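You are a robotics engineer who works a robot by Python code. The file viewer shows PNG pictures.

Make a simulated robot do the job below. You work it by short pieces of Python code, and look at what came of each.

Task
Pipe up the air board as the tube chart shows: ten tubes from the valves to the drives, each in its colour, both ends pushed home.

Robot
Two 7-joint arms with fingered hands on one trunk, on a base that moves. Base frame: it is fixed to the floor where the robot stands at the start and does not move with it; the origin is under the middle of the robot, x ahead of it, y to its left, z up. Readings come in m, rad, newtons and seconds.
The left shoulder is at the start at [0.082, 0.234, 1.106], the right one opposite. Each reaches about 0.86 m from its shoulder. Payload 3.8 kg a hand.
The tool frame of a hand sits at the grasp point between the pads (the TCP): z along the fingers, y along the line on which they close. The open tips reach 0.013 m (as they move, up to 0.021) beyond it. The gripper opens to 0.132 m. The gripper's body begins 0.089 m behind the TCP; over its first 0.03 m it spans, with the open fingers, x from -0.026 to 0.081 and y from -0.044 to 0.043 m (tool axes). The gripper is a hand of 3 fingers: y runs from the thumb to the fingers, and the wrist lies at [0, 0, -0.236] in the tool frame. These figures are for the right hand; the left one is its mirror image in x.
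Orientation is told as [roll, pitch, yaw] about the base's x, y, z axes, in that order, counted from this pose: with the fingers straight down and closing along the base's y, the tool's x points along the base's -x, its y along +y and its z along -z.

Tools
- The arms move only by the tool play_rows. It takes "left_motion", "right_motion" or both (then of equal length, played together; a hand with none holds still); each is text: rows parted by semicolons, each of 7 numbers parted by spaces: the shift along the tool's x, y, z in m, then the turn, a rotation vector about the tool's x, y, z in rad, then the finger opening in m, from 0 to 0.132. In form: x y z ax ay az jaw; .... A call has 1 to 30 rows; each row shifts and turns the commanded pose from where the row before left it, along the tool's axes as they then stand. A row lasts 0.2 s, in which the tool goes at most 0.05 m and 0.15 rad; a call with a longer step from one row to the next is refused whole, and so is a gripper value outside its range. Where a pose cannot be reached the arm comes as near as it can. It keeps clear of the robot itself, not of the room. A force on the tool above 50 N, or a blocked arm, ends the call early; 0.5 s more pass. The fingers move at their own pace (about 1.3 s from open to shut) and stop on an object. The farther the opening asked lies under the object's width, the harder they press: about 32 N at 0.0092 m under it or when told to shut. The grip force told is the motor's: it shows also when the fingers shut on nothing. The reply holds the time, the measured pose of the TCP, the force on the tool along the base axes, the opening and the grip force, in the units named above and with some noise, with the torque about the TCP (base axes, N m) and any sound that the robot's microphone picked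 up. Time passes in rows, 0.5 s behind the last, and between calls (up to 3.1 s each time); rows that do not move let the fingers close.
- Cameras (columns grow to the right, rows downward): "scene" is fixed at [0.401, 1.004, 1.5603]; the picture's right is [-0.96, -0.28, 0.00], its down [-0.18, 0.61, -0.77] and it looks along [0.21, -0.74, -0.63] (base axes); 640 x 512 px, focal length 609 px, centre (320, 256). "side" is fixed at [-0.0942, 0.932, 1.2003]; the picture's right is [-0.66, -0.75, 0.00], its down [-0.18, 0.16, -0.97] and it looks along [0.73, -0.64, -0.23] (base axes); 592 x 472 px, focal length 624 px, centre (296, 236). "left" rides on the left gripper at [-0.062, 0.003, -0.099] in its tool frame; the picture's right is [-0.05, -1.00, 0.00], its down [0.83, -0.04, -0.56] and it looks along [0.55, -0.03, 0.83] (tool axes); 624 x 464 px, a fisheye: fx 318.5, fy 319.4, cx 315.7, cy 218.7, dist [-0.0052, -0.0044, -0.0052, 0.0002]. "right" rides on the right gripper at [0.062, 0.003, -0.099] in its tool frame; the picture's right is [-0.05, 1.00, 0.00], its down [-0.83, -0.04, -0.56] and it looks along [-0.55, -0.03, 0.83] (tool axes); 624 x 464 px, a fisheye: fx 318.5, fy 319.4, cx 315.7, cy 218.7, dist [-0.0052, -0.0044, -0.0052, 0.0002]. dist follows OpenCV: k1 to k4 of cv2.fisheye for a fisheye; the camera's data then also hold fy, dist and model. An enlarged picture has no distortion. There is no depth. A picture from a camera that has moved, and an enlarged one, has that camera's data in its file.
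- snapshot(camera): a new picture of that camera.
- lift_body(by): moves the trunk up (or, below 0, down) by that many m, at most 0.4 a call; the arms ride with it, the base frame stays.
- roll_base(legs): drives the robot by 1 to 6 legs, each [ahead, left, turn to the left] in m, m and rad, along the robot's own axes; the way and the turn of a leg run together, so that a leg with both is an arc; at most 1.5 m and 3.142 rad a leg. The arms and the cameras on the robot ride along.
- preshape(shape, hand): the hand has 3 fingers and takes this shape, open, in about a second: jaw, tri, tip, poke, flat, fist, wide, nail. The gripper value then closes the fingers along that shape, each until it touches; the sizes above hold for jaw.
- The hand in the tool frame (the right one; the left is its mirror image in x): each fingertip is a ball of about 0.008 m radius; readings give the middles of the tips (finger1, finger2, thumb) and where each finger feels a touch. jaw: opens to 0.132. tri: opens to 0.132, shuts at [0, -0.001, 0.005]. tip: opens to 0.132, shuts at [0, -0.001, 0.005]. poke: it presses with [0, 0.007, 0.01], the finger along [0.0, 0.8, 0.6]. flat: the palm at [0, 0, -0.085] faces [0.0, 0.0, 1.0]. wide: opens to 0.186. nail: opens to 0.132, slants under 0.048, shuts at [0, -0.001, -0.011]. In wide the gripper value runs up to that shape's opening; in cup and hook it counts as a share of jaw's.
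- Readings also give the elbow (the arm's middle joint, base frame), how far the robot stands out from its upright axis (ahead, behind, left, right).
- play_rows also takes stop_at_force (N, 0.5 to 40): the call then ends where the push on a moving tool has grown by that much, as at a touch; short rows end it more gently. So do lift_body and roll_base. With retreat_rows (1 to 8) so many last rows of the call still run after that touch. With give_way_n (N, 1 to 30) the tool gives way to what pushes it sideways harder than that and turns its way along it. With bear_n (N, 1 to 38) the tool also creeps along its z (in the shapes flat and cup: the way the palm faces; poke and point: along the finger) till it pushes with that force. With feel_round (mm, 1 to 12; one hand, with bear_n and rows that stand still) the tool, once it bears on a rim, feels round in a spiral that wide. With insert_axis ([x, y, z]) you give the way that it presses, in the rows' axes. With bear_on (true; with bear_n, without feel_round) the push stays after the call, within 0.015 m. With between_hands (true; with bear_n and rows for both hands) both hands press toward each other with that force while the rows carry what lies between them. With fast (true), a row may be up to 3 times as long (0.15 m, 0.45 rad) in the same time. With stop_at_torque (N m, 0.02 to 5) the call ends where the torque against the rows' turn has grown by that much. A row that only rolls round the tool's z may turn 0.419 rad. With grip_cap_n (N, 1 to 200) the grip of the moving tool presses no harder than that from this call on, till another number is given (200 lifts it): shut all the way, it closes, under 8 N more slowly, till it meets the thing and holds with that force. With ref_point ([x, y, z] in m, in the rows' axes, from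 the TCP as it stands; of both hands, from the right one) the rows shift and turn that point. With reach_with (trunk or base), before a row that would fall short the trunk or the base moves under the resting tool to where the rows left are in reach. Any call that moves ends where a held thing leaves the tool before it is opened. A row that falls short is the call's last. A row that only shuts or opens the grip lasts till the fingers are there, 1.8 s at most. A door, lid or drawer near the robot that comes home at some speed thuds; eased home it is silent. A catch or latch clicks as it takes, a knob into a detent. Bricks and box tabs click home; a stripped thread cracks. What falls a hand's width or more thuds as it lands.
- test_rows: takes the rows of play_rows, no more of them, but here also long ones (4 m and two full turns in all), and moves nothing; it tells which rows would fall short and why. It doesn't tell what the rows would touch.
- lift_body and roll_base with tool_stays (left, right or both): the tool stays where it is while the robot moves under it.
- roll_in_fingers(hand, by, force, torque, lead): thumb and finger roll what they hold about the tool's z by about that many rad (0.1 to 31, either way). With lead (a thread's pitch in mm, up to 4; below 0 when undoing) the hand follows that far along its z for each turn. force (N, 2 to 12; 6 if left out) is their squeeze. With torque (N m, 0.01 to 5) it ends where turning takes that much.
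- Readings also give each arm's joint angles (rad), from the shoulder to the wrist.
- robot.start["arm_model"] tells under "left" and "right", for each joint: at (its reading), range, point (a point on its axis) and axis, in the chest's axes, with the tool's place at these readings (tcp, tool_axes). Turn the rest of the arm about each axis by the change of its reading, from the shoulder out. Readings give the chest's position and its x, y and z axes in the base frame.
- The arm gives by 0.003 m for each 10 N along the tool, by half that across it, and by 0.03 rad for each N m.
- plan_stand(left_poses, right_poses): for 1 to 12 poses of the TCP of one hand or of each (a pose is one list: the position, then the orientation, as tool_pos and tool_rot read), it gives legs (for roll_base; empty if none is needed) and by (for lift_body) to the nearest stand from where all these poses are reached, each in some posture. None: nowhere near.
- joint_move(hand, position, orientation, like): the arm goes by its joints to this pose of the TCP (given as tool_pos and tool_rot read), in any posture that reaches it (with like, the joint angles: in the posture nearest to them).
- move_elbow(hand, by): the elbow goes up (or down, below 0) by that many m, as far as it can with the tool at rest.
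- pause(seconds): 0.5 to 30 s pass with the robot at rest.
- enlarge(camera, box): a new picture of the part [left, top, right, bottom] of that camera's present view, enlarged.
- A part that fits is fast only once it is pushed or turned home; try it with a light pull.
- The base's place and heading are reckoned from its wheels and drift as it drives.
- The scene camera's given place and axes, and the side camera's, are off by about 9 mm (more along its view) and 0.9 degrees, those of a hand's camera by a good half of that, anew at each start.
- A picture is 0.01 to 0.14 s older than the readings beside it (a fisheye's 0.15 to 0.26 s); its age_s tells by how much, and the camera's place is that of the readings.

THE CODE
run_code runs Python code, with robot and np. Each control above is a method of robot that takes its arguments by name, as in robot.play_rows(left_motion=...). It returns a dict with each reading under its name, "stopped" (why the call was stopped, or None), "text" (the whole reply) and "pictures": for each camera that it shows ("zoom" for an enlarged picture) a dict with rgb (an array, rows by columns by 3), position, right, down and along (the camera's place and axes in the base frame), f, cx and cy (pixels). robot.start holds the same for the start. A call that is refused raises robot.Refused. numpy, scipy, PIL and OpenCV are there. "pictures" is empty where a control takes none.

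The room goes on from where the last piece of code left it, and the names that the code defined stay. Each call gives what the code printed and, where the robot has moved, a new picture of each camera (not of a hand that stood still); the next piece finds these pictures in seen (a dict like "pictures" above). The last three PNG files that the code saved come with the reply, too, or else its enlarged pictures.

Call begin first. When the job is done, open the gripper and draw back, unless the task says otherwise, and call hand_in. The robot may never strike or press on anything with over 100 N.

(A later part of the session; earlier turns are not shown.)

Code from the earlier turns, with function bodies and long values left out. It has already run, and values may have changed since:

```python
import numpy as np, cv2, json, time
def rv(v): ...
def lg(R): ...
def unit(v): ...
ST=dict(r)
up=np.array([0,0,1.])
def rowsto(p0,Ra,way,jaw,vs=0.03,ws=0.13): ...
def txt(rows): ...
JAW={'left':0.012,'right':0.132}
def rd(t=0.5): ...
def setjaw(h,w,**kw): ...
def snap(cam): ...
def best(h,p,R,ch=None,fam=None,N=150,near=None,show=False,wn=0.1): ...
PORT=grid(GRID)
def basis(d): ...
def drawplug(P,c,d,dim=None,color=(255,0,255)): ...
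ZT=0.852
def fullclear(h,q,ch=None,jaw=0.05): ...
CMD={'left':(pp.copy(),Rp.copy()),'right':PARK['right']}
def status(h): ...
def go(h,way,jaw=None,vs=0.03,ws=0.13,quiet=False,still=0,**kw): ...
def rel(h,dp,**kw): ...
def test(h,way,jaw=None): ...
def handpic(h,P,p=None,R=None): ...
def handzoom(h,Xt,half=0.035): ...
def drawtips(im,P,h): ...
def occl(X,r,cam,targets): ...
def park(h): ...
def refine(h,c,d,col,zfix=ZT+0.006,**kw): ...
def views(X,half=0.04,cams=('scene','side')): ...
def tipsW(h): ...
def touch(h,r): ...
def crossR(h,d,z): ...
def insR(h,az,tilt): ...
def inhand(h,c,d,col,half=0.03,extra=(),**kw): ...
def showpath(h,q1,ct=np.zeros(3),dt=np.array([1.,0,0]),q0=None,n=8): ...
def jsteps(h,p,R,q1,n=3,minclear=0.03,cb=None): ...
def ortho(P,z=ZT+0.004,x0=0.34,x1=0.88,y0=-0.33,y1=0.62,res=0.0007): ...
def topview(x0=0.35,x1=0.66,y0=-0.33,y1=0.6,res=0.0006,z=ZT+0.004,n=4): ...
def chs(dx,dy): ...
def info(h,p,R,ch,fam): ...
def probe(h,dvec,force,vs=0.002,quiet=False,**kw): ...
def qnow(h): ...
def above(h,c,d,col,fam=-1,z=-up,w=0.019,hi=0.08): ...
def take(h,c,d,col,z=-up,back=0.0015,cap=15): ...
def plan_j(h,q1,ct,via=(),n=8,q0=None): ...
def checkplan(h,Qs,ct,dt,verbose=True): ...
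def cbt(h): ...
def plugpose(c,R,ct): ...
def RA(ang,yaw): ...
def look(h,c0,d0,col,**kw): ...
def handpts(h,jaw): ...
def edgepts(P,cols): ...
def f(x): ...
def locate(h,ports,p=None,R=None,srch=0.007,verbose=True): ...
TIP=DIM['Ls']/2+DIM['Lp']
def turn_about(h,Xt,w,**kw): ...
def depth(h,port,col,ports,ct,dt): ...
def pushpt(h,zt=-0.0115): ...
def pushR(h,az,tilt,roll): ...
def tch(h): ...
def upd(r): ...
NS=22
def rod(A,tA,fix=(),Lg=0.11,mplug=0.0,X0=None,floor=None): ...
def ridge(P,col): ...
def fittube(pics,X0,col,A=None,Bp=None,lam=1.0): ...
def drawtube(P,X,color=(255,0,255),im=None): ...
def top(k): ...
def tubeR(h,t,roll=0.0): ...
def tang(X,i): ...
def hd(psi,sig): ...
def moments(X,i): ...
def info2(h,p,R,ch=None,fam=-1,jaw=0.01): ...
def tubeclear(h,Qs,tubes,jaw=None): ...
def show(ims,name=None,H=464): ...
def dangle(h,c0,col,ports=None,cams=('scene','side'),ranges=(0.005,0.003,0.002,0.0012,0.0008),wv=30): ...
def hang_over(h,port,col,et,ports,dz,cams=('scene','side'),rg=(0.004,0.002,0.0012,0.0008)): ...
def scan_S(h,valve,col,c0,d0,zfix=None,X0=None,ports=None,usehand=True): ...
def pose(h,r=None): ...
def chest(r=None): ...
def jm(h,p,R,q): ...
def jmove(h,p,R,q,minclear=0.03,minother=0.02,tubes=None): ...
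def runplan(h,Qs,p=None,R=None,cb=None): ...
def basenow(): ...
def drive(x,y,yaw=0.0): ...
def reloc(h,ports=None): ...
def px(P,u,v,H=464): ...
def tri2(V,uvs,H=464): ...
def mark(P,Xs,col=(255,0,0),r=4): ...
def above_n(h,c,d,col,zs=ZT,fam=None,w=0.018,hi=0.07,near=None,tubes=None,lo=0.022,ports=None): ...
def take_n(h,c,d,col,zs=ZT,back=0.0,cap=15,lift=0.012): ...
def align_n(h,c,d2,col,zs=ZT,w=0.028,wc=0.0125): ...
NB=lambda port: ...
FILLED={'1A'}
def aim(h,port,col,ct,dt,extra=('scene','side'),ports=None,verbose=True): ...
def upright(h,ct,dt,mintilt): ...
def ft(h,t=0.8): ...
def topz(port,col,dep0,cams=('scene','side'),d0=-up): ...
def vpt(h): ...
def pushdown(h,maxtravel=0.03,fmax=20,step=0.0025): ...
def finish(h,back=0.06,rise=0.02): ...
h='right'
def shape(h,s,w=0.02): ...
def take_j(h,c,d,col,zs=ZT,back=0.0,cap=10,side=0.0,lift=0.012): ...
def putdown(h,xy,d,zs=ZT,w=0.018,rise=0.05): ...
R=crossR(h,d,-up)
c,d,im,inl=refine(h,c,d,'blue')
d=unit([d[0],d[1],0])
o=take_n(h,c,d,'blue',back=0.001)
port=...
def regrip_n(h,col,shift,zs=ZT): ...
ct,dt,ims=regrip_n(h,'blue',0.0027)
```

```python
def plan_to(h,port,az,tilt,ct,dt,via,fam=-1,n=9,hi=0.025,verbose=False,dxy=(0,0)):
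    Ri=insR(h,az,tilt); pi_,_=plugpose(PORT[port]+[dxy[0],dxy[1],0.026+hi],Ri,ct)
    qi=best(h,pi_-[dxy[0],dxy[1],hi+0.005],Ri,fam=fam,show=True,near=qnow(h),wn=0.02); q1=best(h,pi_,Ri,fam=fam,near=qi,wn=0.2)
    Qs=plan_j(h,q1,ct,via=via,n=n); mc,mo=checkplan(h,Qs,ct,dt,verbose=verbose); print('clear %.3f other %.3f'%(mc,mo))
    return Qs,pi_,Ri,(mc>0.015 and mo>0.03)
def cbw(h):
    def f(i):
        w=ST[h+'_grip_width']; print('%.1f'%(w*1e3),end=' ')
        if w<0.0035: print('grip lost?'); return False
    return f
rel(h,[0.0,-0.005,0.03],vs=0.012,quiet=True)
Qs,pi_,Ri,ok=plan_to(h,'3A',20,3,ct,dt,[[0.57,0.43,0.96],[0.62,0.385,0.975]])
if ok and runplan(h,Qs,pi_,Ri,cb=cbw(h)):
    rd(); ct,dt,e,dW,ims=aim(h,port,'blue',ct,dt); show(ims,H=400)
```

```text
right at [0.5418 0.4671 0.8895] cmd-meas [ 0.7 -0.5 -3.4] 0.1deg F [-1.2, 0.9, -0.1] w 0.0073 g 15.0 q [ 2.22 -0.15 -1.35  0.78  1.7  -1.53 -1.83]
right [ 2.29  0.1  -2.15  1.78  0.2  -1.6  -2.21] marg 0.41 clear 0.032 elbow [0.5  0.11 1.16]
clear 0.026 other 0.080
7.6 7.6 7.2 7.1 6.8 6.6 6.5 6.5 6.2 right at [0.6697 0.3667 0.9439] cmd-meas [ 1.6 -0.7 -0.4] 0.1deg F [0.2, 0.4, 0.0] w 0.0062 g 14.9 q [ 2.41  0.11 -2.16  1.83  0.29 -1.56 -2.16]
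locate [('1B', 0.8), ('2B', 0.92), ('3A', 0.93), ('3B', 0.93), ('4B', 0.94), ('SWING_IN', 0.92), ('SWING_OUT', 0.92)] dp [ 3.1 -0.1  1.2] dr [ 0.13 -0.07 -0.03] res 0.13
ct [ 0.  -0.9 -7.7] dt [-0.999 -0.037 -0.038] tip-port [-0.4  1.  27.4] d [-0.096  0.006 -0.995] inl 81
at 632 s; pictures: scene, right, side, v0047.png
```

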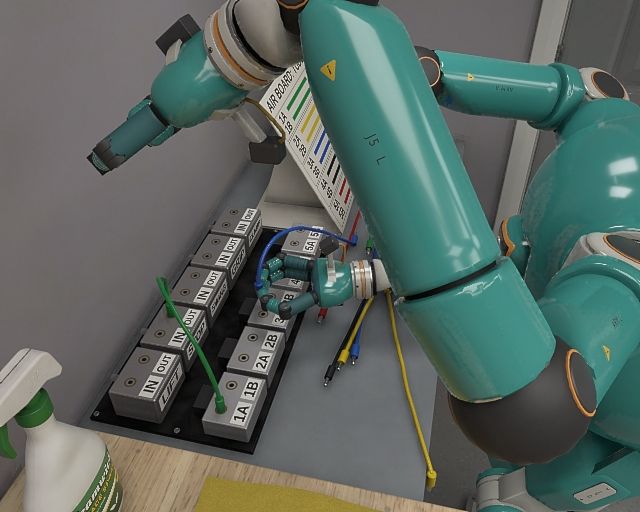

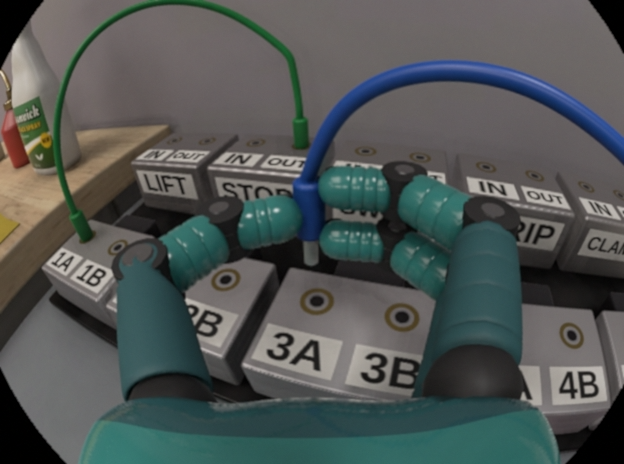

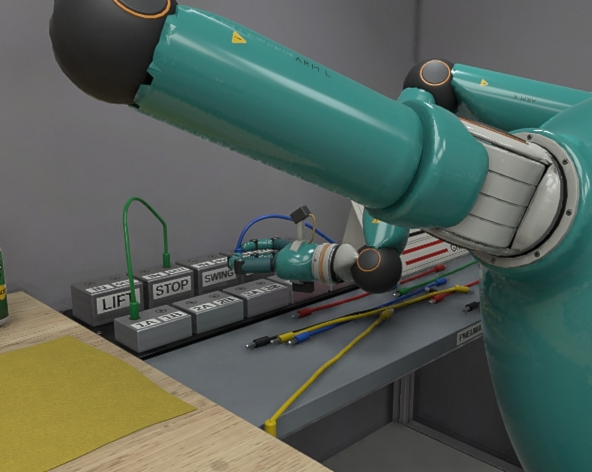

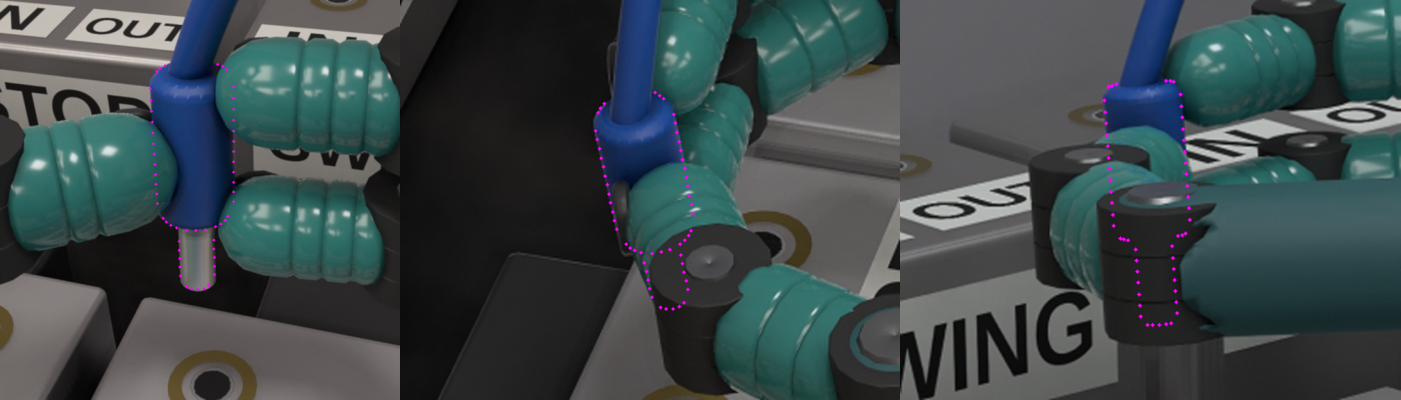

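```python
def approach(h,port,col,ct,dt,e,mintilt,extra=('scene','side'),ports=None,gap=0.005):
    p2,R2=upright(h,ct,dt,mintilt)
    go(h,(p2-e+[0,0,gap],R2),vs=0.01,quiet=True); rd()
    ct2,dt2,e,dW,ims=aim(h,port,col,ct,dt,extra,ports)
    jump=np.linalg.norm(ct2+TIP*dt2-ct-TIP*dt); print('in-hand tip change %.1f mm'%(jump*1e3))
    return ct2,dt2,e,dW,ims,jump
def stage1(h,port,e,dW,fmax=6.5,dmax=0.0075):
    """e: tip-port. push the pin in; ease the lean out as it goes"""
    rel(h,[-e[0],-e[1],-(e[2]-0.001)],vs=0.003,quiet=True); F0,T0=ft(h); log=[]; lean=np.array([dW[0],dW[1],0])*0.024; cmd=-0.001; eased=0
    for i in range(14):
        dp=np.array([0,0,-0.0012]); dep=cmd-max(F[2],0)/1700 if i else cmd
        if dep>0.0022 and eased<3: dp+=lean/3; eased+=1
        p,R=CMD[h]; upd(robot.play_rows(**{h+'_motion':txt(rowsto(p,R,[(p+dp,R)],JAW[h],0.002)+[[0,0,0,0,0,0,JAW[h]]]*3)})); CMD[h]=(p+dp,R); cmd+=0.0012
        F=np.array(ST[h+'_mean force'])-F0; T=np.array(ST[h+'_ft_torque'])-T0; dep=cmd-max(F[2],0)/1700
        log.append('%.1f/%.1f F%s T%.2f w%.1f'%(cmd*1e3,dep*1e3,np.round(F,1).tolist(),np.linalg.norm(T),ST[h+'_grip_width']*1e3))
        if F[2]>fmax or dep>dmax or ST[h+'_grip_width']<0.0035 or (dep<0.001 and F[2]>3): break
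    print('\n'.join(log)); return dep,F
ct,dt,e,dW,ims,jump=approach(h,port,'blue',ct,dt,e,1.5)
if jump<0.0012 and np.linalg.norm(e[:2])<0.003:
    dep,F=stage1(h,port,e,dW); c,d,ims2=topz(port,'blue',dep); ims=ims+ims2
show(ims,H=300)
```

```text
locate [('1B', 0.87), ('2A', 0.65), ('3A', 0.81), ('3B', 0.65), ('4B', 0.89)] dp [1.4 0.7 2.8] dr [ 0.18  0.   -0.26] res 0.22
ct [ 0.  -0.8 -7.5] dt [-0.998 -0.06  -0.034] tip-port [0.4 0.8 6. ] d [-0.069  0.005 -0.998] inl 81
in-hand tip change 0.6 mm
0.2/-0.0 F[0.0, -0.2, 0.4] T0.05 w6.0
1.4/1.1 F[-0.0, -0.2, 0.6] T0.03 w5.9
2.6/1.6 F[-0.4, 1.4, 1.8] T0.05 w5.9
3.8/2.8 F[-0.5, 2.5, 1.8] T0.06 w5.9
5.0/3.3 F[-0.1, 2.1, 3.0] T0.03 w5.8
6.2/3.9 F[0.3, 2.4, 3.9] T0.08 w5.8
7.4/4.6 F[0.4, 2.5, 4.8] T0.03 w5.8
8.6/6.6 F[0.3, 3.2, 3.5] T0.04 w5.8
9.8/6.8 F[0.2, 1.9, 5.1] T0.05 w5.8
11.0/7.2 F[0.4, 3.3, 6.4] T0.05 w5.8
12.2/7.3 F[0.1, 3.6, 8.3] T0.13 w5.8
3A depth 8.0 lean [ 1.3 -1.2] inl 44
at 645 s; pictures: scene, right, side, v0048.png
```

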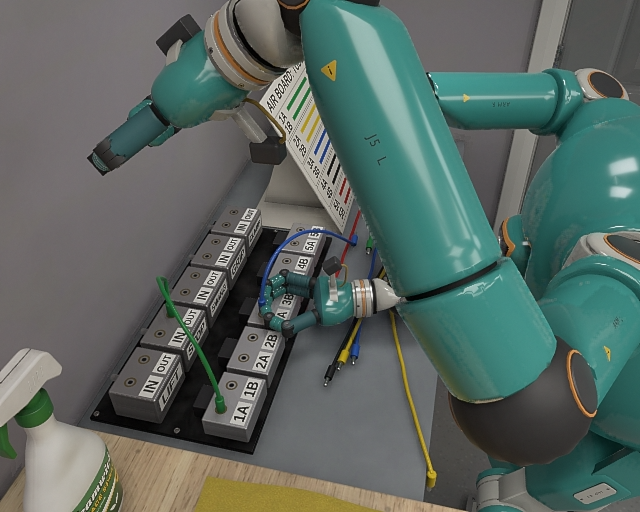

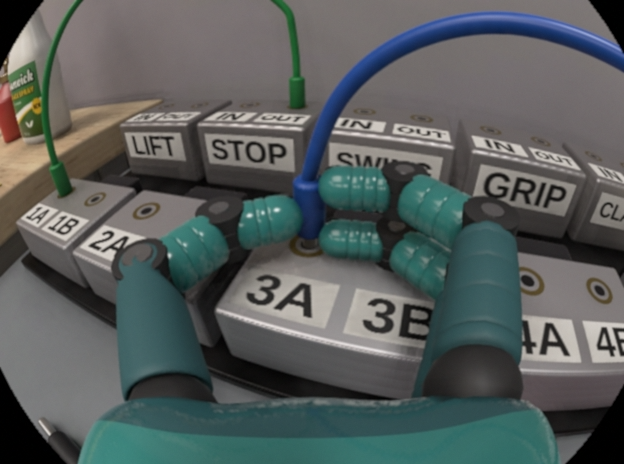

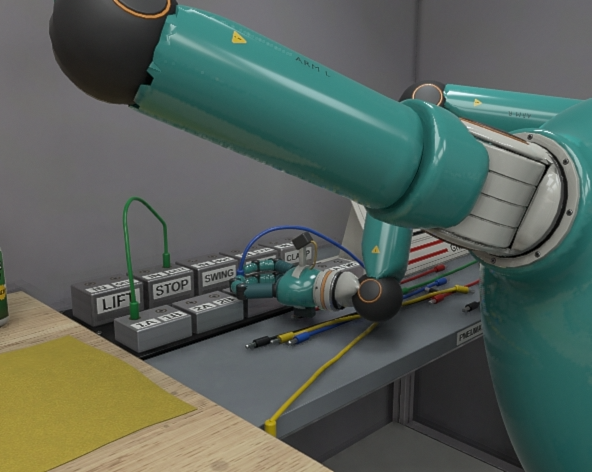

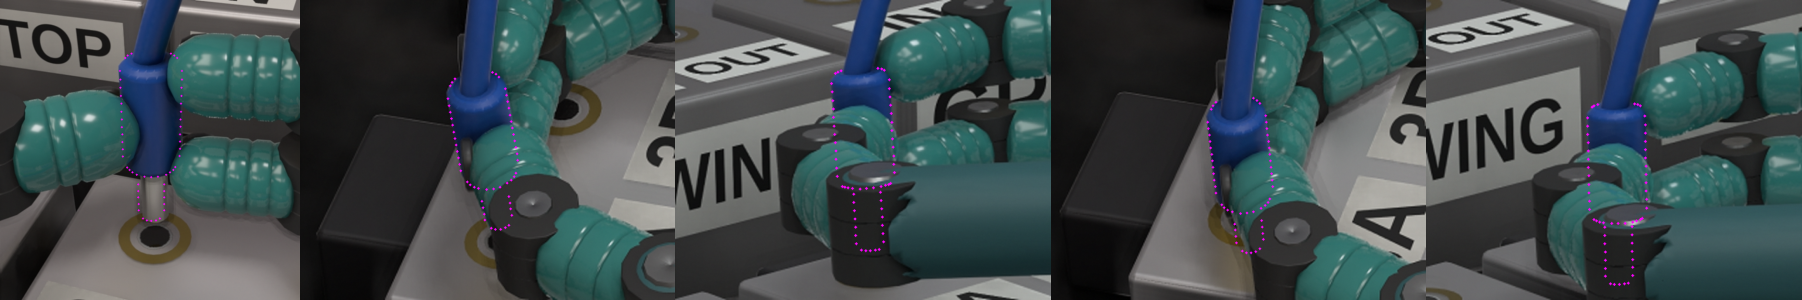

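```python
def unload(h,F):
    rel(h,[F[0]/3000,F[1]/3000,max(F[2],0)/1700],quiet=True,vs=0.002)
def to_push(h,port,col,c,d,az,tilt=30,roll=30,w=0.018,ports=None,gap=0.0105):
    setjaw(h,w,grip_cap_n=200); rd(); ports=ports or [k for k in NB(port) if k!=port]
    pt,Rt=locate(h,ports,verbose=False); off=pt-CMD[h][0]; ptop=c-0.01185*d; tg=ptop+[0,0,gap]; p,R=CMD[h]; Rp=pushR(h,az,tilt,roll); v=vpt(h)
    wv=lg(Rp@R.T); way=[(tg-off-R@v,R)]+[(tg-off-(rv(wv*f)@R)@v,rv(wv*f)@R) for f in (0.25,0.5,0.75,1)]
    tt=test(h,way)
    if 'every row' not in tt: print(tt); return None
    go(h,way,vs=0.008,ws=0.08,quiet=True); rd()
    pt,Rt=locate(h,ports,verbose=False); e=pt+Rt@v-tg; print('notch error',np.round(e*1e3,1))
    if np.linalg.norm(e)<0.005: rel(h,-e,quiet=True)
    return ptop
unload(h,F); 
ptop=to_push(h,port,'blue',c,d,20)
V=views(ptop,0.04); show([handzoom(h,vpt(h),0.04)['rgb']]+[v['rgb'] for v in V],H=350); status(h)
```

```text
notch error [-0.7 -0.1 -1.3]
right at [0.6724 0.3686 0.9288] cmd-meas [1.4 1.8 1.7] 0.4deg F [-0.8, -0.4, -1.2] w 0.0171 g 0.0 q [ 2.67  0.17 -2.18  1.8   0.76 -0.95 -2.81]
at 652 s; pictures: scene, right, side, v0049.png
```

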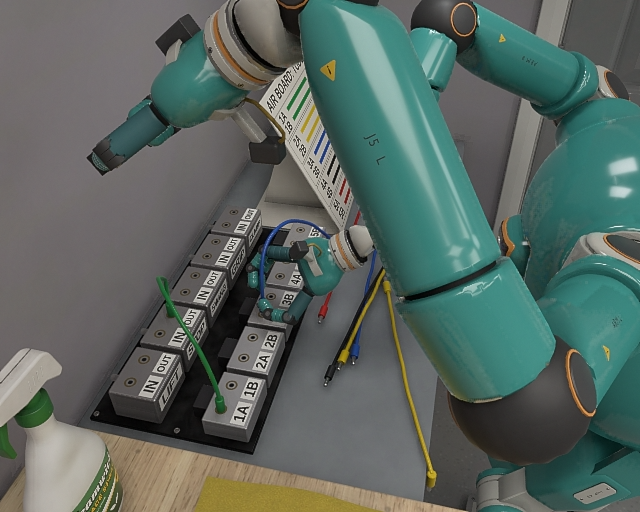

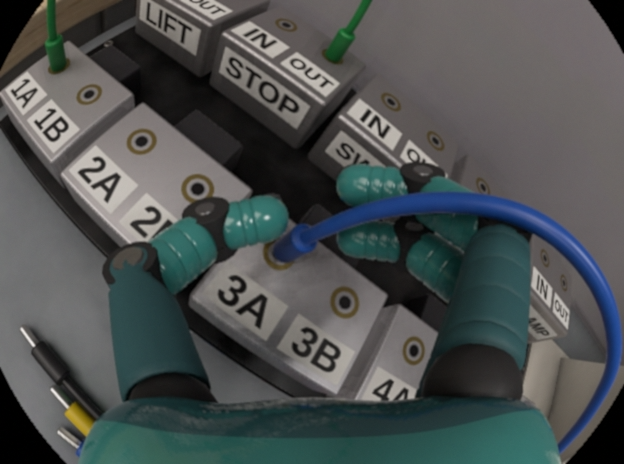

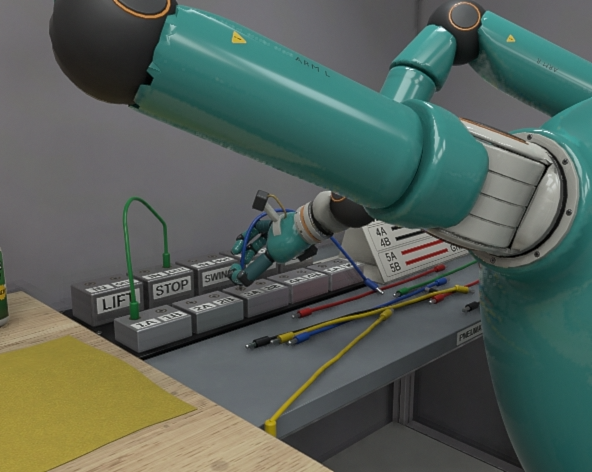

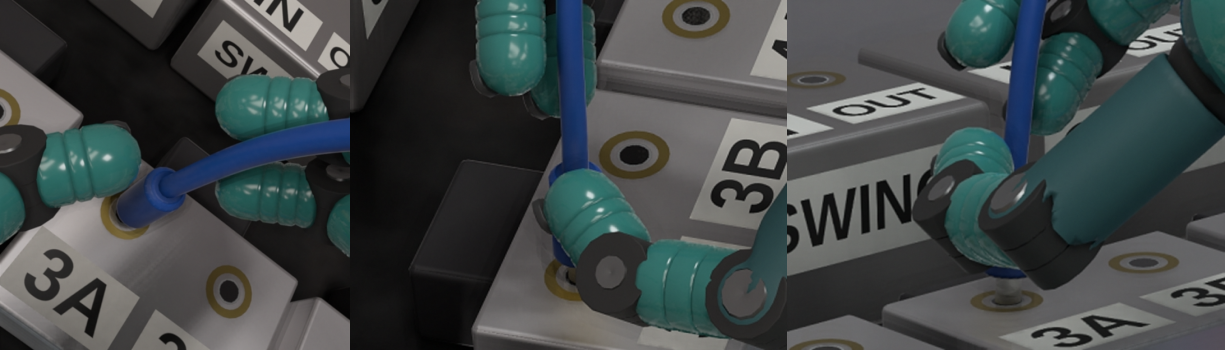

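```python
def finish(h,back=0.05,rise=0.01,w=0.02):
    F,T=ft(h)
    if F[2]<13: rel(h,[0,0,-(14-F[2])/1700],quiet=True,vs=0.002); F,T=ft(h); print('home push',F)
    rel(h,[0,0,F[2]/1700+0.001],quiet=True,vs=0.004); setjaw(h,w,grip_cap_n=200); rel(h,[0,0,0.002],quiet=True)
    p,R=CMD[h]; zb=unit(R[:,2]*[1,1,0.3]); go(h,[(p-0.02*zb,R),(p-back*zb+[0,0,rise],R)],vs=0.012,quiet=True); rd()
setjaw(h,0.0,grip_cap_n=14); rd(); print(ST[h+'_grip_width'],ST[h+'_grasp_force'])
im0=handzoom(h,vpt(h),0.03)['rgb']
sn=pushdown(h); ims=[im0,handzoom(h,vpt(h),0.03)['rgb']]
if sn:
    finish(h); FILLED.add(port); c,d,ims2=topz(port,'blue',0.0143); ims+=ims2
show(ims,H=350)
```

```text
0.0 14.3
1.5mm F[-0.0, -0.4, 0.8] w0.0 
3.5mm F[-0.2, -0.0, 5.1] w0.0 
3.3mm F[0.0, 0.1, 6.7] w0.0 
4.6mm F[-0.4, 0.2, 8.0] w0.0 
5.1mm F[-0.0, -0.3, 9.3] w0.0 
7.4mm F[-0.9, 1.0, 12.7] w0.0 
6.6mm F[-0.3, 1.1, 13.7] w0.0 
11.9mm F[-0.1, 0.4, 11.6] w0.0 ['heard: snap']
right at [0.6738 0.3704 0.9174] cmd-meas [-0.  -0.  -8.3] 0.7deg F [-2.5, 2.3, 14.7] w 0.0 g 14.3 q [ 2.64  0.15 -2.19  1.78  0.73 -0.96 -2.79]
home push [-1.75  0.84 15.03]
3A depth 14.4 lean [-3.2 -1. ] inl 85
at 669 s; pictures: scene, right, side, v0050.png
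```

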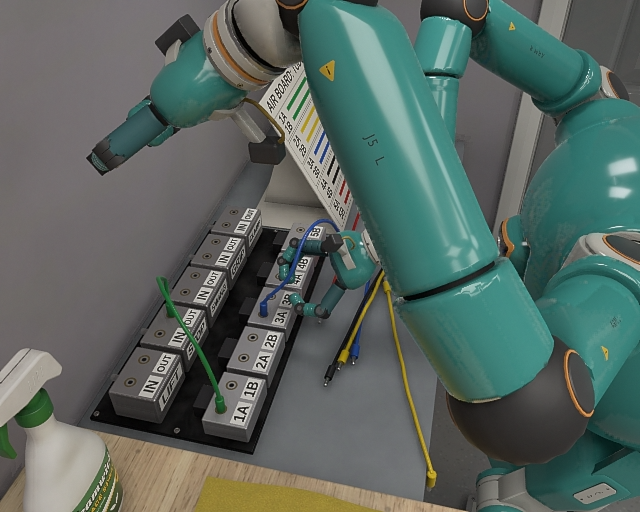

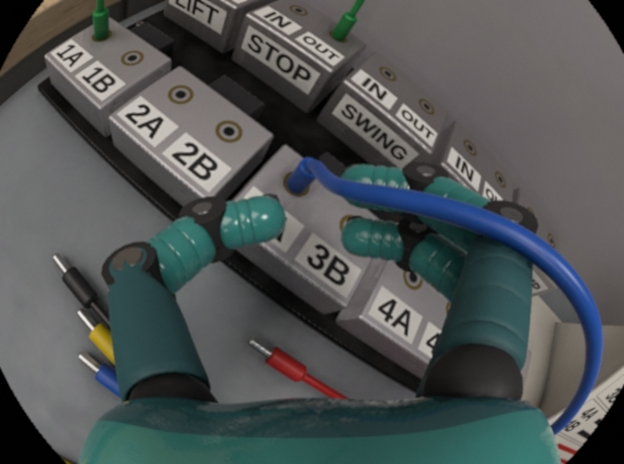

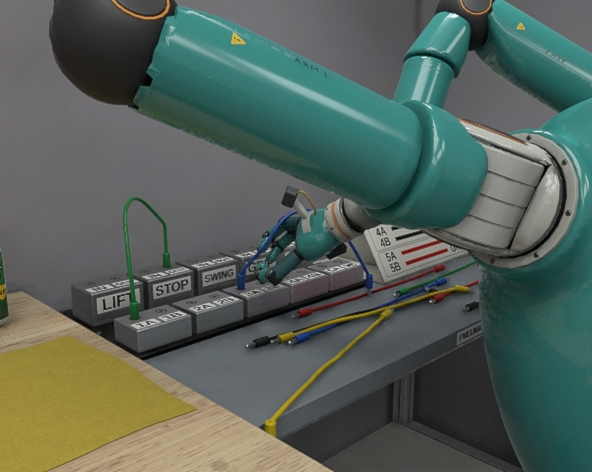

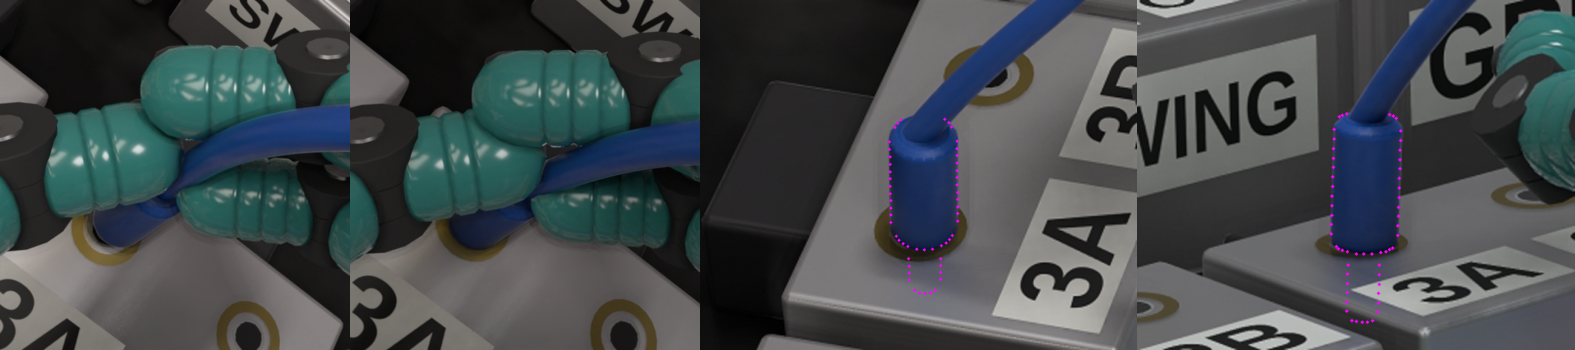

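```python
FILLED.add('3A')
p,R=CMD[h]; zb=unit(R[:,2]*[1,1,0]); R2=insR(h,12,12)
go(h,(p+0.02*zb+[0,0,-0.003],R),vs=0.008,quiet=True); setjaw(h,0.035)
p2=np.array([0.640,0.362,0.928]); go(h,(p2,R2),vs=0.008,ws=0.08,quiet=True); rd()
im1=snap(h)['rgb']
go(h,(p2+[-0.04,0.02,-0.003],R2),vs=0.01); rd()
show([im1]+[v['rgb'] for v in views(np.array([0.63,0.27,0.93]),0.16)],H=400)
```

```text
right at [0.5992 0.3805 0.925 ] cmd-meas [0.8 1.5 0. ] 0.3deg F [0.1, -0.4, 0.3] w 0.0349 g 0.0 q [ 2.51 -0.04 -2.02  1.85  0.67 -1.63 -2.16]
at 676 s; pictures: scene, right, side, v0051.png
```

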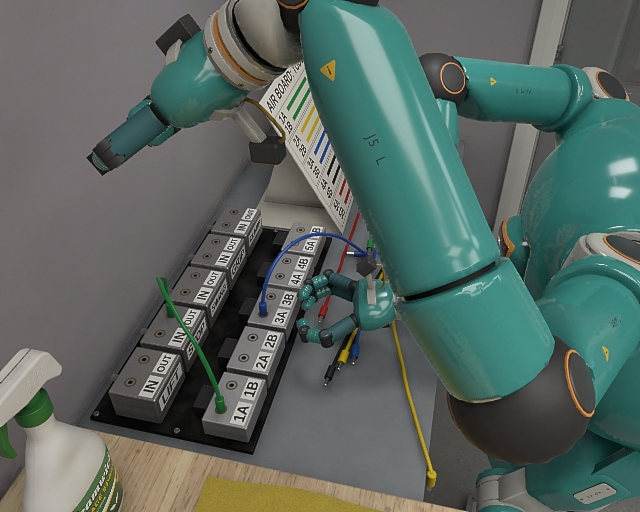

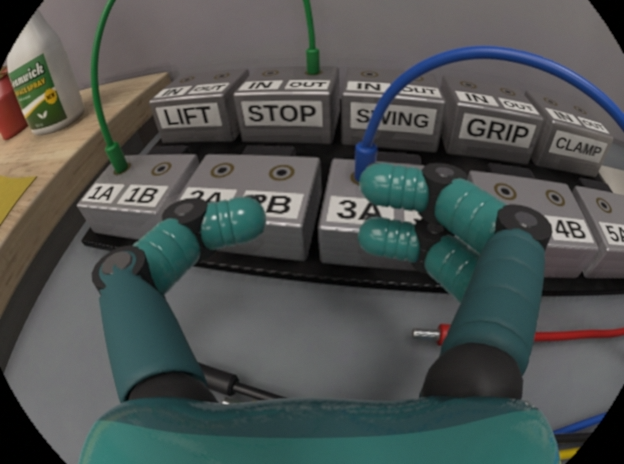

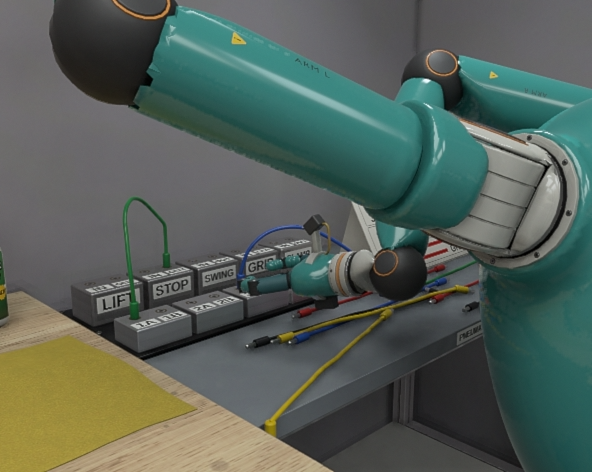

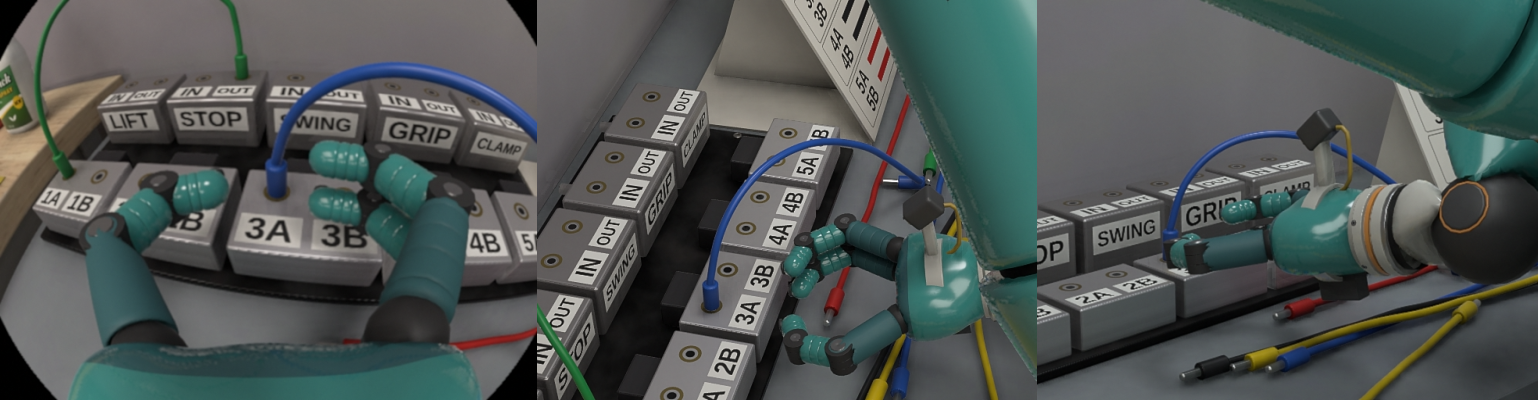

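```python
print(basenow(),ST['stands out'])
def chb(x,y):
    b=basenow(); c=chest(); return (c[0]+[x-b[0],y-b[1],0],c[1])
def lev(h,X,az,tilt=3,ct=np.array([0,0,-0.008])):
    R=insR(h,az,tilt); return np.array(X)-R@ct,R
for bx,by in ((0.132,0.203),(0.09,0.27),(0.12,0.28)):
    ch=chb(bx,by); print('base',bx,by)
    t=unit([-0.45,-0.9,0])
    for fam in (1,-1): print(' hook',end=' '); best('left',[0.60,0.24,1.0],tubeR('left',t),ch=ch,fam=fam,show=True)
    print(' take',end=' '); best('right',*lev('right',[0.57,0.17,0.96],55,5),ch=ch,fam=-1,show=True)
    print(' pass',end=' '); best('right',*lev('right',[0.58,0.38,0.97],45,8),ch=ch,fam=-1,show=True)
    print(' L_IN',end=' '); best('right',*lev('right',PORT['LIFT_IN']+[0,0,0.021],30,4),ch=ch,fam=-1,show=True)
    for fam in (1,-1): print(' push',end=' '); Rp=pushR('right',30,25,30); best('right',top('LIFT_IN')-Rp@vpt('right'),Rp,ch=ch,fam=fam,show=True)
    print(' L_OUT',end=' '); best('right',*lev('right',PORT['LIFT_OUT']+[0,0,0.021],15,4),ch=ch,fam=-1,show=True)
    print(' S_IN',end=' '); best('right',*lev('right',PORT['STOP_IN']+[0,0,0.021],5,4),ch=ch,fam=-1,show=True)
```

```text
[0.1315 0.2019 0.0019] [0.551, 0.28, 0.577, 0.315]
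base 0.132 0.203
 hook left [ 2.41  0.88 -1.62  1.72 -1.1   1.44  0.81] marg 0.56 clear 0.180 elbow [0.49 0.52 1.26]
 hook left [ 2.4   0.88 -1.62  1.72  2.04 -1.44 -2.33] marg 0.56 clear 0.180 elbow [0.49 0.52 1.26]
 take right [ 2.31  1.08 -2.52  2.47 -1.   -1.12 -2.19] marg 0.05 clear 0.086 elbow [ 0.48 -0.19  1.22]
 pass right [ 2.53  0.29 -2.16  2.16 -0.04 -1.36 -2.15] marg 0.35 clear 0.079 elbow [0.49 0.07 1.25]
 L_IN right none
 push right none
 push right none
 L_OUT right none
 S_IN right [ 1.93 -0.25 -1.6   0.61  0.01 -1.18 -2.85] marg 0.15 clear 0.036 elbow [0.45 0.18 1.03]
base 0.09 0.27
 hook left [ 2.42  0.63 -1.66  1.38 -1.06  1.45  0.71] marg 0.55 clear 0.141 elbow [0.46 0.5  1.26]
 hook left [ 2.41  0.63 -1.65  1.38  2.07 -1.46 -2.42] marg 0.55 clear 0.142 elbow [0.46 0.51 1.26]
 take right [ 0.51  0.94 -0.19  2.3   1.22 -0.45  1.37] marg 0.21 clear 0.051 elbow [ 0.24 -0.22  0.89]
 pass right [ 2.42  0.56 -2.22  2.22 -0.26 -1.26 -2.22] marg 0.29 clear 0.108 elbow [0.47 0.05 1.24]
 L_IN right [ 1.95 -0.05 -1.72  0.7  -0.16 -0.67 -2.64] marg 0.35 clear 0.021 elbow [0.45 0.2  1.05]
 push right [ 2.06 -0.08 -1.57  0.57 -2.41  0.57 -0.88] marg 0.32 clear 0.074 elbow [0.44 0.22 1.09]
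 push right [ 2.06 -0.08 -1.56  0.57  0.73 -0.57  2.26] marg 0.32 clear 0.074 elbow [0.44 0.22 1.09]
 L_OUT right [ 2.01 -0.08 -1.84  0.76  0.11 -0.97 -2.67] marg 0.32 clear 0.032 elbow [0.44 0.21 1.06]
 S_IN right [ 2.07 -0.03 -1.95  0.88  0.28 -1.17 -2.62] marg 0.37 clear 0.036 elbow [0.45 0.2  1.08]
base 0.12 0.28
 hook left [ 2.41  0.64 -1.59  1.48 -1.1   1.46  0.83] marg 0.54 clear 0.144 elbow [0.49 0.52 1.25]
 hook left [ 2.4   0.64 -1.57  1.48  2.03 -1.47 -2.31] marg 0.53 clear 0.145 elbow [0.49 0.52 1.25]
 take right [ 0.39  0.95 -0.12  2.39  1.24 -0.46  1.34] marg 0.12 clear 0.051 elbow [ 0.23 -0.21  0.89]
 pass right [ 2.52  0.47 -2.32  2.32 -0.24 -1.4  -2.1 ] marg 0.19 clear 0.108 elbow [0.49 0.09 1.26]
 L_IN right [ 2.04  0.03 -1.87  0.97 -0.06 -0.85 -2.55] marg 0.43 clear 0.021 elbow [0.49 0.19 1.08]
 push right [ 2.22  0.03 -1.88  0.9  -2.41  0.62 -0.45] marg 0.43 clear 0.074 elbow [0.48 0.21 1.14]
 push right [ 2.05  0.06 -1.56  0.9   0.56 -0.73  2.45] marg 0.46 clear 0.097 elbow [0.49 0.19 1.1 ]
 L_OUT right [ 2.08 -0.01 -1.92  1.01  0.17 -1.13 -2.59] marg 0.40 clear 0.032 elbow [0.48 0.2  1.09]
 S_IN right [ 2.1   0.04 -1.92  1.1   0.26 -1.32 -2.59] marg 0.41 clear 0.036 elbow [0.49 0.19 1.1 ]
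at 676 s; pictures: none, as the robot has not moved
```

```python
def hookR(h,azt,lean=0.0,slope=0.0):
    """ring round a tube heading azt (deg, toward the swivel end), falling by slope; lean: roll about the tube"""
    return tubeR(h,hd(azt,slope),lean)
for bx,by in ((0.132,0.203),(0.08,0.2),(0.06,0.24)):
    ch=chb(bx,by); print('base',bx,by)
    for fam in (1,-1):
        print(' hook0',end=' '); best('right',[0.60,0.24,0.97],hookR('right',-115),ch=ch,fam=fam,show=True)
        print(' hook1',end=' '); best('right',[0.58,0.46,1.0],hookR('right',145),ch=ch,fam=fam,show=True)
    print(' take',end=' '); best('left',*lev('left',[0.53,0.52,0.96],-50,5),ch=ch,fam=-1,show=True)
    print(' pass',end=' '); best('left',*lev('left',[0.66,0.47,0.97],10,8),ch=ch,fam=-1,show=True)
    print(' L_IN',end=' '); best('left',*lev('left',PORT['LIFT_IN']+[0,0,0.021],28,4),ch=ch,fam=-1,show=True)
    print(' push',end=' '); Rp=pushR('left',28,18,28); best('left',top('LIFT_IN')-Rp@vpt('left'),Rp,ch=ch,fam=-1,show=True)
    print(' L_OUT',end=' '); best('left',*lev('left',PORT['LIFT_OUT']+[0,0,0.021],15,4),ch=ch,fam=-1,show=True)
    print(' 3B',end=' '); best('right',*lev('right',PORT['3B']+[0,0,0.021],20,3),ch=ch,fam=-1,show=True)
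```

```text
base 0.132 0.203
 hook0 right [ 2.37  0.65 -1.6   1.57 -1.14  1.41 -1.35] marg 0.60 clear 0.150 elbow [ 0.51 -0.04  1.24]
 hook1 right none
 hook0 right [ 2.37  0.65 -1.6   1.57  2.   -1.41  1.8 ] marg 0.60 clear 0.150 elbow [ 0.51 -0.04  1.24]
 hook1 right none
 take left [ 1.86  2.19 -2.22  2.21 -2.46 -0.78 -1.06] marg 0.31 clear 0.037 elbow [0.17 0.75 1.18]
 pass left none
 L_IN left [ 1.8   1.23 -1.85  1.93 -0.05 -1.56 -2.54] marg 0.44 clear 0.022 elbow [0.45 0.66 1.12]
 push left [ 1.19  1.18 -0.83  1.94  0.06 -1.47  2.61] marg 0.39 clear 0.049 elbow [0.41 0.68 1.01]
 L_OUT left [ 1.93  1.23 -2.04  1.99 -0.17 -1.42 -2.44] marg 0.52 clear 0.032 elbow [0.45 0.65 1.14]
 3B right [ 1.97  0.37 -1.89  1.91 -0.13 -1.64 -2.58] marg 0.37 clear 0.031 elbow [0.54 0.01 1.09]
base 0.08 0.2
 hook0 right [ 2.37  0.58 -1.68  1.33 -1.09  1.41 -1.53] marg 0.59 clear 0.138 elbow [ 0.46 -0.02  1.24]
 hook1 right none
 hook0 right [ 2.38  0.58 -1.69  1.33  2.06 -1.41  1.61] marg 0.59 clear 0.137 elbow [ 0.46 -0.02  1.24]
 hook1 right none
 take left [ 0.3   2.07 -0.7   2.07 -2.07 -0.94 -1.21] marg 0.44 clear 0.037 elbow [0.2  0.73 1.22]
 pass left [ 2.23  1.27 -2.29  2.34 -0.08 -1.54 -2.41] marg 0.17 clear 0.108 elbow [0.39 0.64 1.21]
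 L_IN left [ 1.93  1.12 -2.01  1.71  0.04 -1.42 -2.45] marg 0.55 clear 0.022 elbow [0.43 0.62 1.14]
 push left [ 1.29  1.1  -0.87  1.72  0.07 -1.35  2.57] marg 0.43 clear 0.049 elbow [0.38 0.66 1.01]
 L_OUT left [ 1.91  1.16 -1.99  1.79 -0.13 -1.28 -2.45] marg 0.55 clear 0.032 elbow [0.42 0.63 1.14]
 3B right [ 2.15  0.31 -2.08  1.76 -0.   -1.48 -2.35] marg 0.48 clear 0.031 elbow [0.48 0.04 1.14]
base 0.06 0.24
 hook0 right [ 2.37  0.66 -1.72  1.35 -1.08  1.41 -1.61] marg 0.60 clear 0.152 elbow [ 0.44 -0.01  1.24]
 hook1 right none
 hook0 right [ 2.35  0.66 -1.68  1.35  2.03 -1.43  1.54] marg 0.58 clear 0.154 elbow [ 0.44 -0.01  1.24]
 hook1 right none
 take left [ 0.22  1.96 -0.46  2.11 -2.06 -0.72 -1.23] marg 0.40 clear 0.037 elbow [0.18 0.78 1.18]
 pass left [ 2.29  1.09 -2.3   2.26  0.06 -1.57 -2.33] marg 0.25 clear 0.108 elbow [0.4  0.63 1.22]
 L_IN left [ 1.97  0.99 -2.03  1.62  0.12 -1.44 -2.45] marg 0.54 clear 0.022 elbow [0.43 0.62 1.14]
 push left [ 1.34  0.96 -0.86  1.62  0.02 -1.39  2.52] marg 0.48 clear 0.033 elbow [0.39 0.66 1.  ]
 L_OUT left [ 1.95  1.04 -2.    1.7  -0.06 -1.3  -2.46] marg 0.55 clear 0.032 elbow [0.42 0.64 1.13]
 3B right [ 2.01  0.49 -1.96  1.81 -0.16 -1.42 -2.49] marg 0.51 clear 0.031 elbow [0.47 0.01 1.11]
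at 676 s; pictures: none, as the robot has not moved
```

```python
h='right'; p,R=CMD[h]
go(h,[(p+[-0.01,0.02,0.05],R),(np.array([0.62,0.38,1.08]),insR(h,25,25))],vs=0.02,ws=0.1)
drive(0.09,0.27); print(ST['stands out'])
reloc(h); reloc(h); print(basenow()); status('left'); status('right')
V=views(np.array([0.61,0.25,0.92]),0.15); show([v['rgb'] for v in V],H=400)
```

```text
right at [0.6186 0.3811 1.0811] cmd-meas [ 1.4 -1.1 -1.1] 0.4deg F [-0.5, -0.7, -0.5] w 0.0349 g 0.0 q [ 2.74  0.47 -1.79  1.98  0.89 -1.14 -2.67]
drive None [ 0.0958  0.2677 -0.0041] [0.144 0.149 0.176 0.18 ]
[0.551, 0.28, 0.577, 0.297]
locate [('1B', 0.94), ('2A', 0.95), ('2B', 0.68), ('4B', 1.0), ('5A', 0.94), ('5B', 0.89), ('LIFT_IN', 0.93), ('LIFT_OUT', 0.93), ('STOP_IN', 0.93), ('STOP_OUT', 0.64), ('SWING_OUT', 0.94), ('GRIP_IN', 0.94), ('GRIP_OUT', 0.92), ('CLAMP_IN', 0.92), ('CLAMP_OUT', 0.92)] dp [2.3 0.6 1.6] dr [0.19 0.02 0.03] res 12.91
TW [ 0.0023 -0.0016  0.    ] 0.20021203144864244
locate [('1B', 0.94), ('2A', 0.95), ('2B', 0.96), ('4B', 1.0), ('5A', 0.94), ('5B', 0.89), ('LIFT_IN', 0.93), ('LIFT_OUT', 0.93), ('STOP_IN', 0.93), ('STOP_OUT', 0.63), ('SWING_OUT', 0.93), ('GRIP_IN', 0.94), ('GRIP_OUT', 0.92), ('CLAMP_IN', 0.92), ('CLAMP_OUT', 0.93)] dp [-0.   0.4  1.4] dr [ 0.13 -0.01 -0.05] res 14.93
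TW [ 0.0019 -0.0006  0.    ] 0.15298630262426743
[ 0.0978  0.2692 -0.0043]
left at [0.6384 0.6659 1.3147] cmd-meas [0. 0. 0.] 0.0deg F [-0.1, 0.2, -0.7] w 0.028 g 0.0 q [ 2.23  1.68 -0.85  1.57  1.59 -1.6  -1.19]
right at [0.5808 0.4484 1.0803] cmd-meas [0. 0. 0.] 0.0deg F [0.7, -0.3, 1.1] w 0.0349 g 0.0 q [ 2.73  0.47 -1.79  1.98  0.89 -1.14 -2.66]
at 680 s; pictures: scene, right, left, side, v0052.png
```

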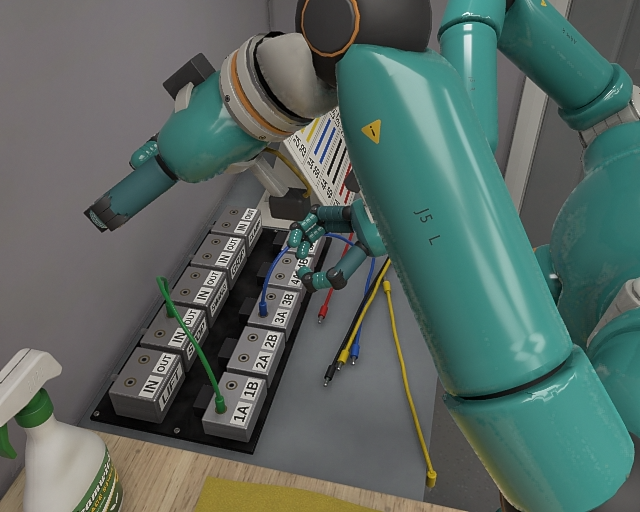

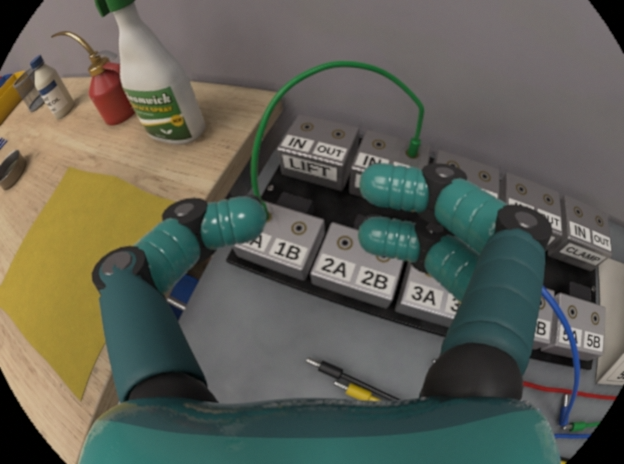

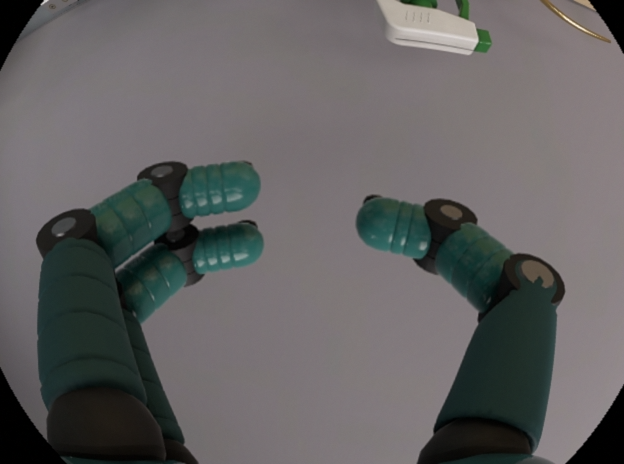

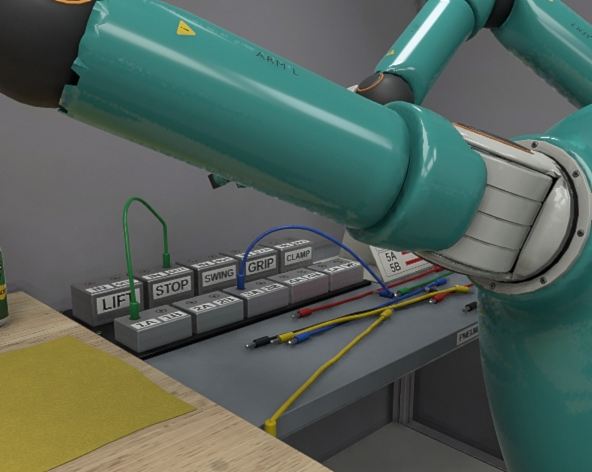

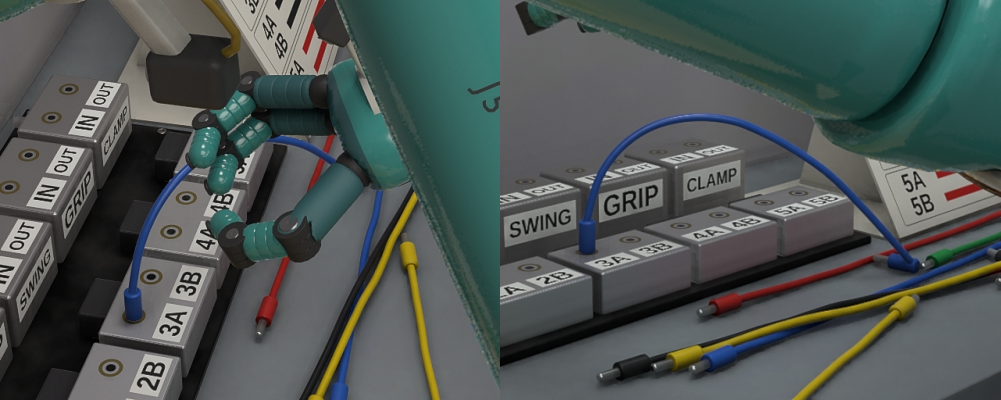

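```python
pw,Rw=lev('right',[0.58,0.03,1.06],50,12); q=best('right',pw,Rw,fam=-1,near=qnow('right'),wn=0.15,show=True)
A=top('3A'); X0=rod(A,up,[(NS,np.array([0.553,0.135,0.86]),None)])
jmove('right',pw,Rw,q,tubes=[X0]); rd()
V=views(np.array([0.61,0.25,0.92]),0.15); Xb=fittube(V,X0,'blue',A=A); print(np.round(Xb[::2],3))
show([drawtube(v,Xb) for v in V],H=400)
```

```text
right [ 0.66  0.69  0.56  2.24  1.52 -1.34  1.29] marg 0.28 clear 0.052 elbow [ 0.27 -0.17  0.86]
NOT moved, path (np.float64(-0.013), 'table', 24, 'other arm', np.float64(0.18)) tubes 0.09676718479719074
[[0.663 0.363 0.916]
 [0.66  0.354 0.945]
 [0.653 0.336 0.97 ]
 [0.642 0.311 0.984]
 [0.626 0.284 0.987]
 [0.609 0.258 0.98 ]
 [0.597 0.233 0.966]
 [0.589 0.208 0.949]
 [0.584 0.185 0.929]
 [0.58  0.162 0.908]
 [0.577 0.14  0.886]
 [0.575 0.118 0.864]]
at 681 s; pictures: scene, side, v0053.png
```

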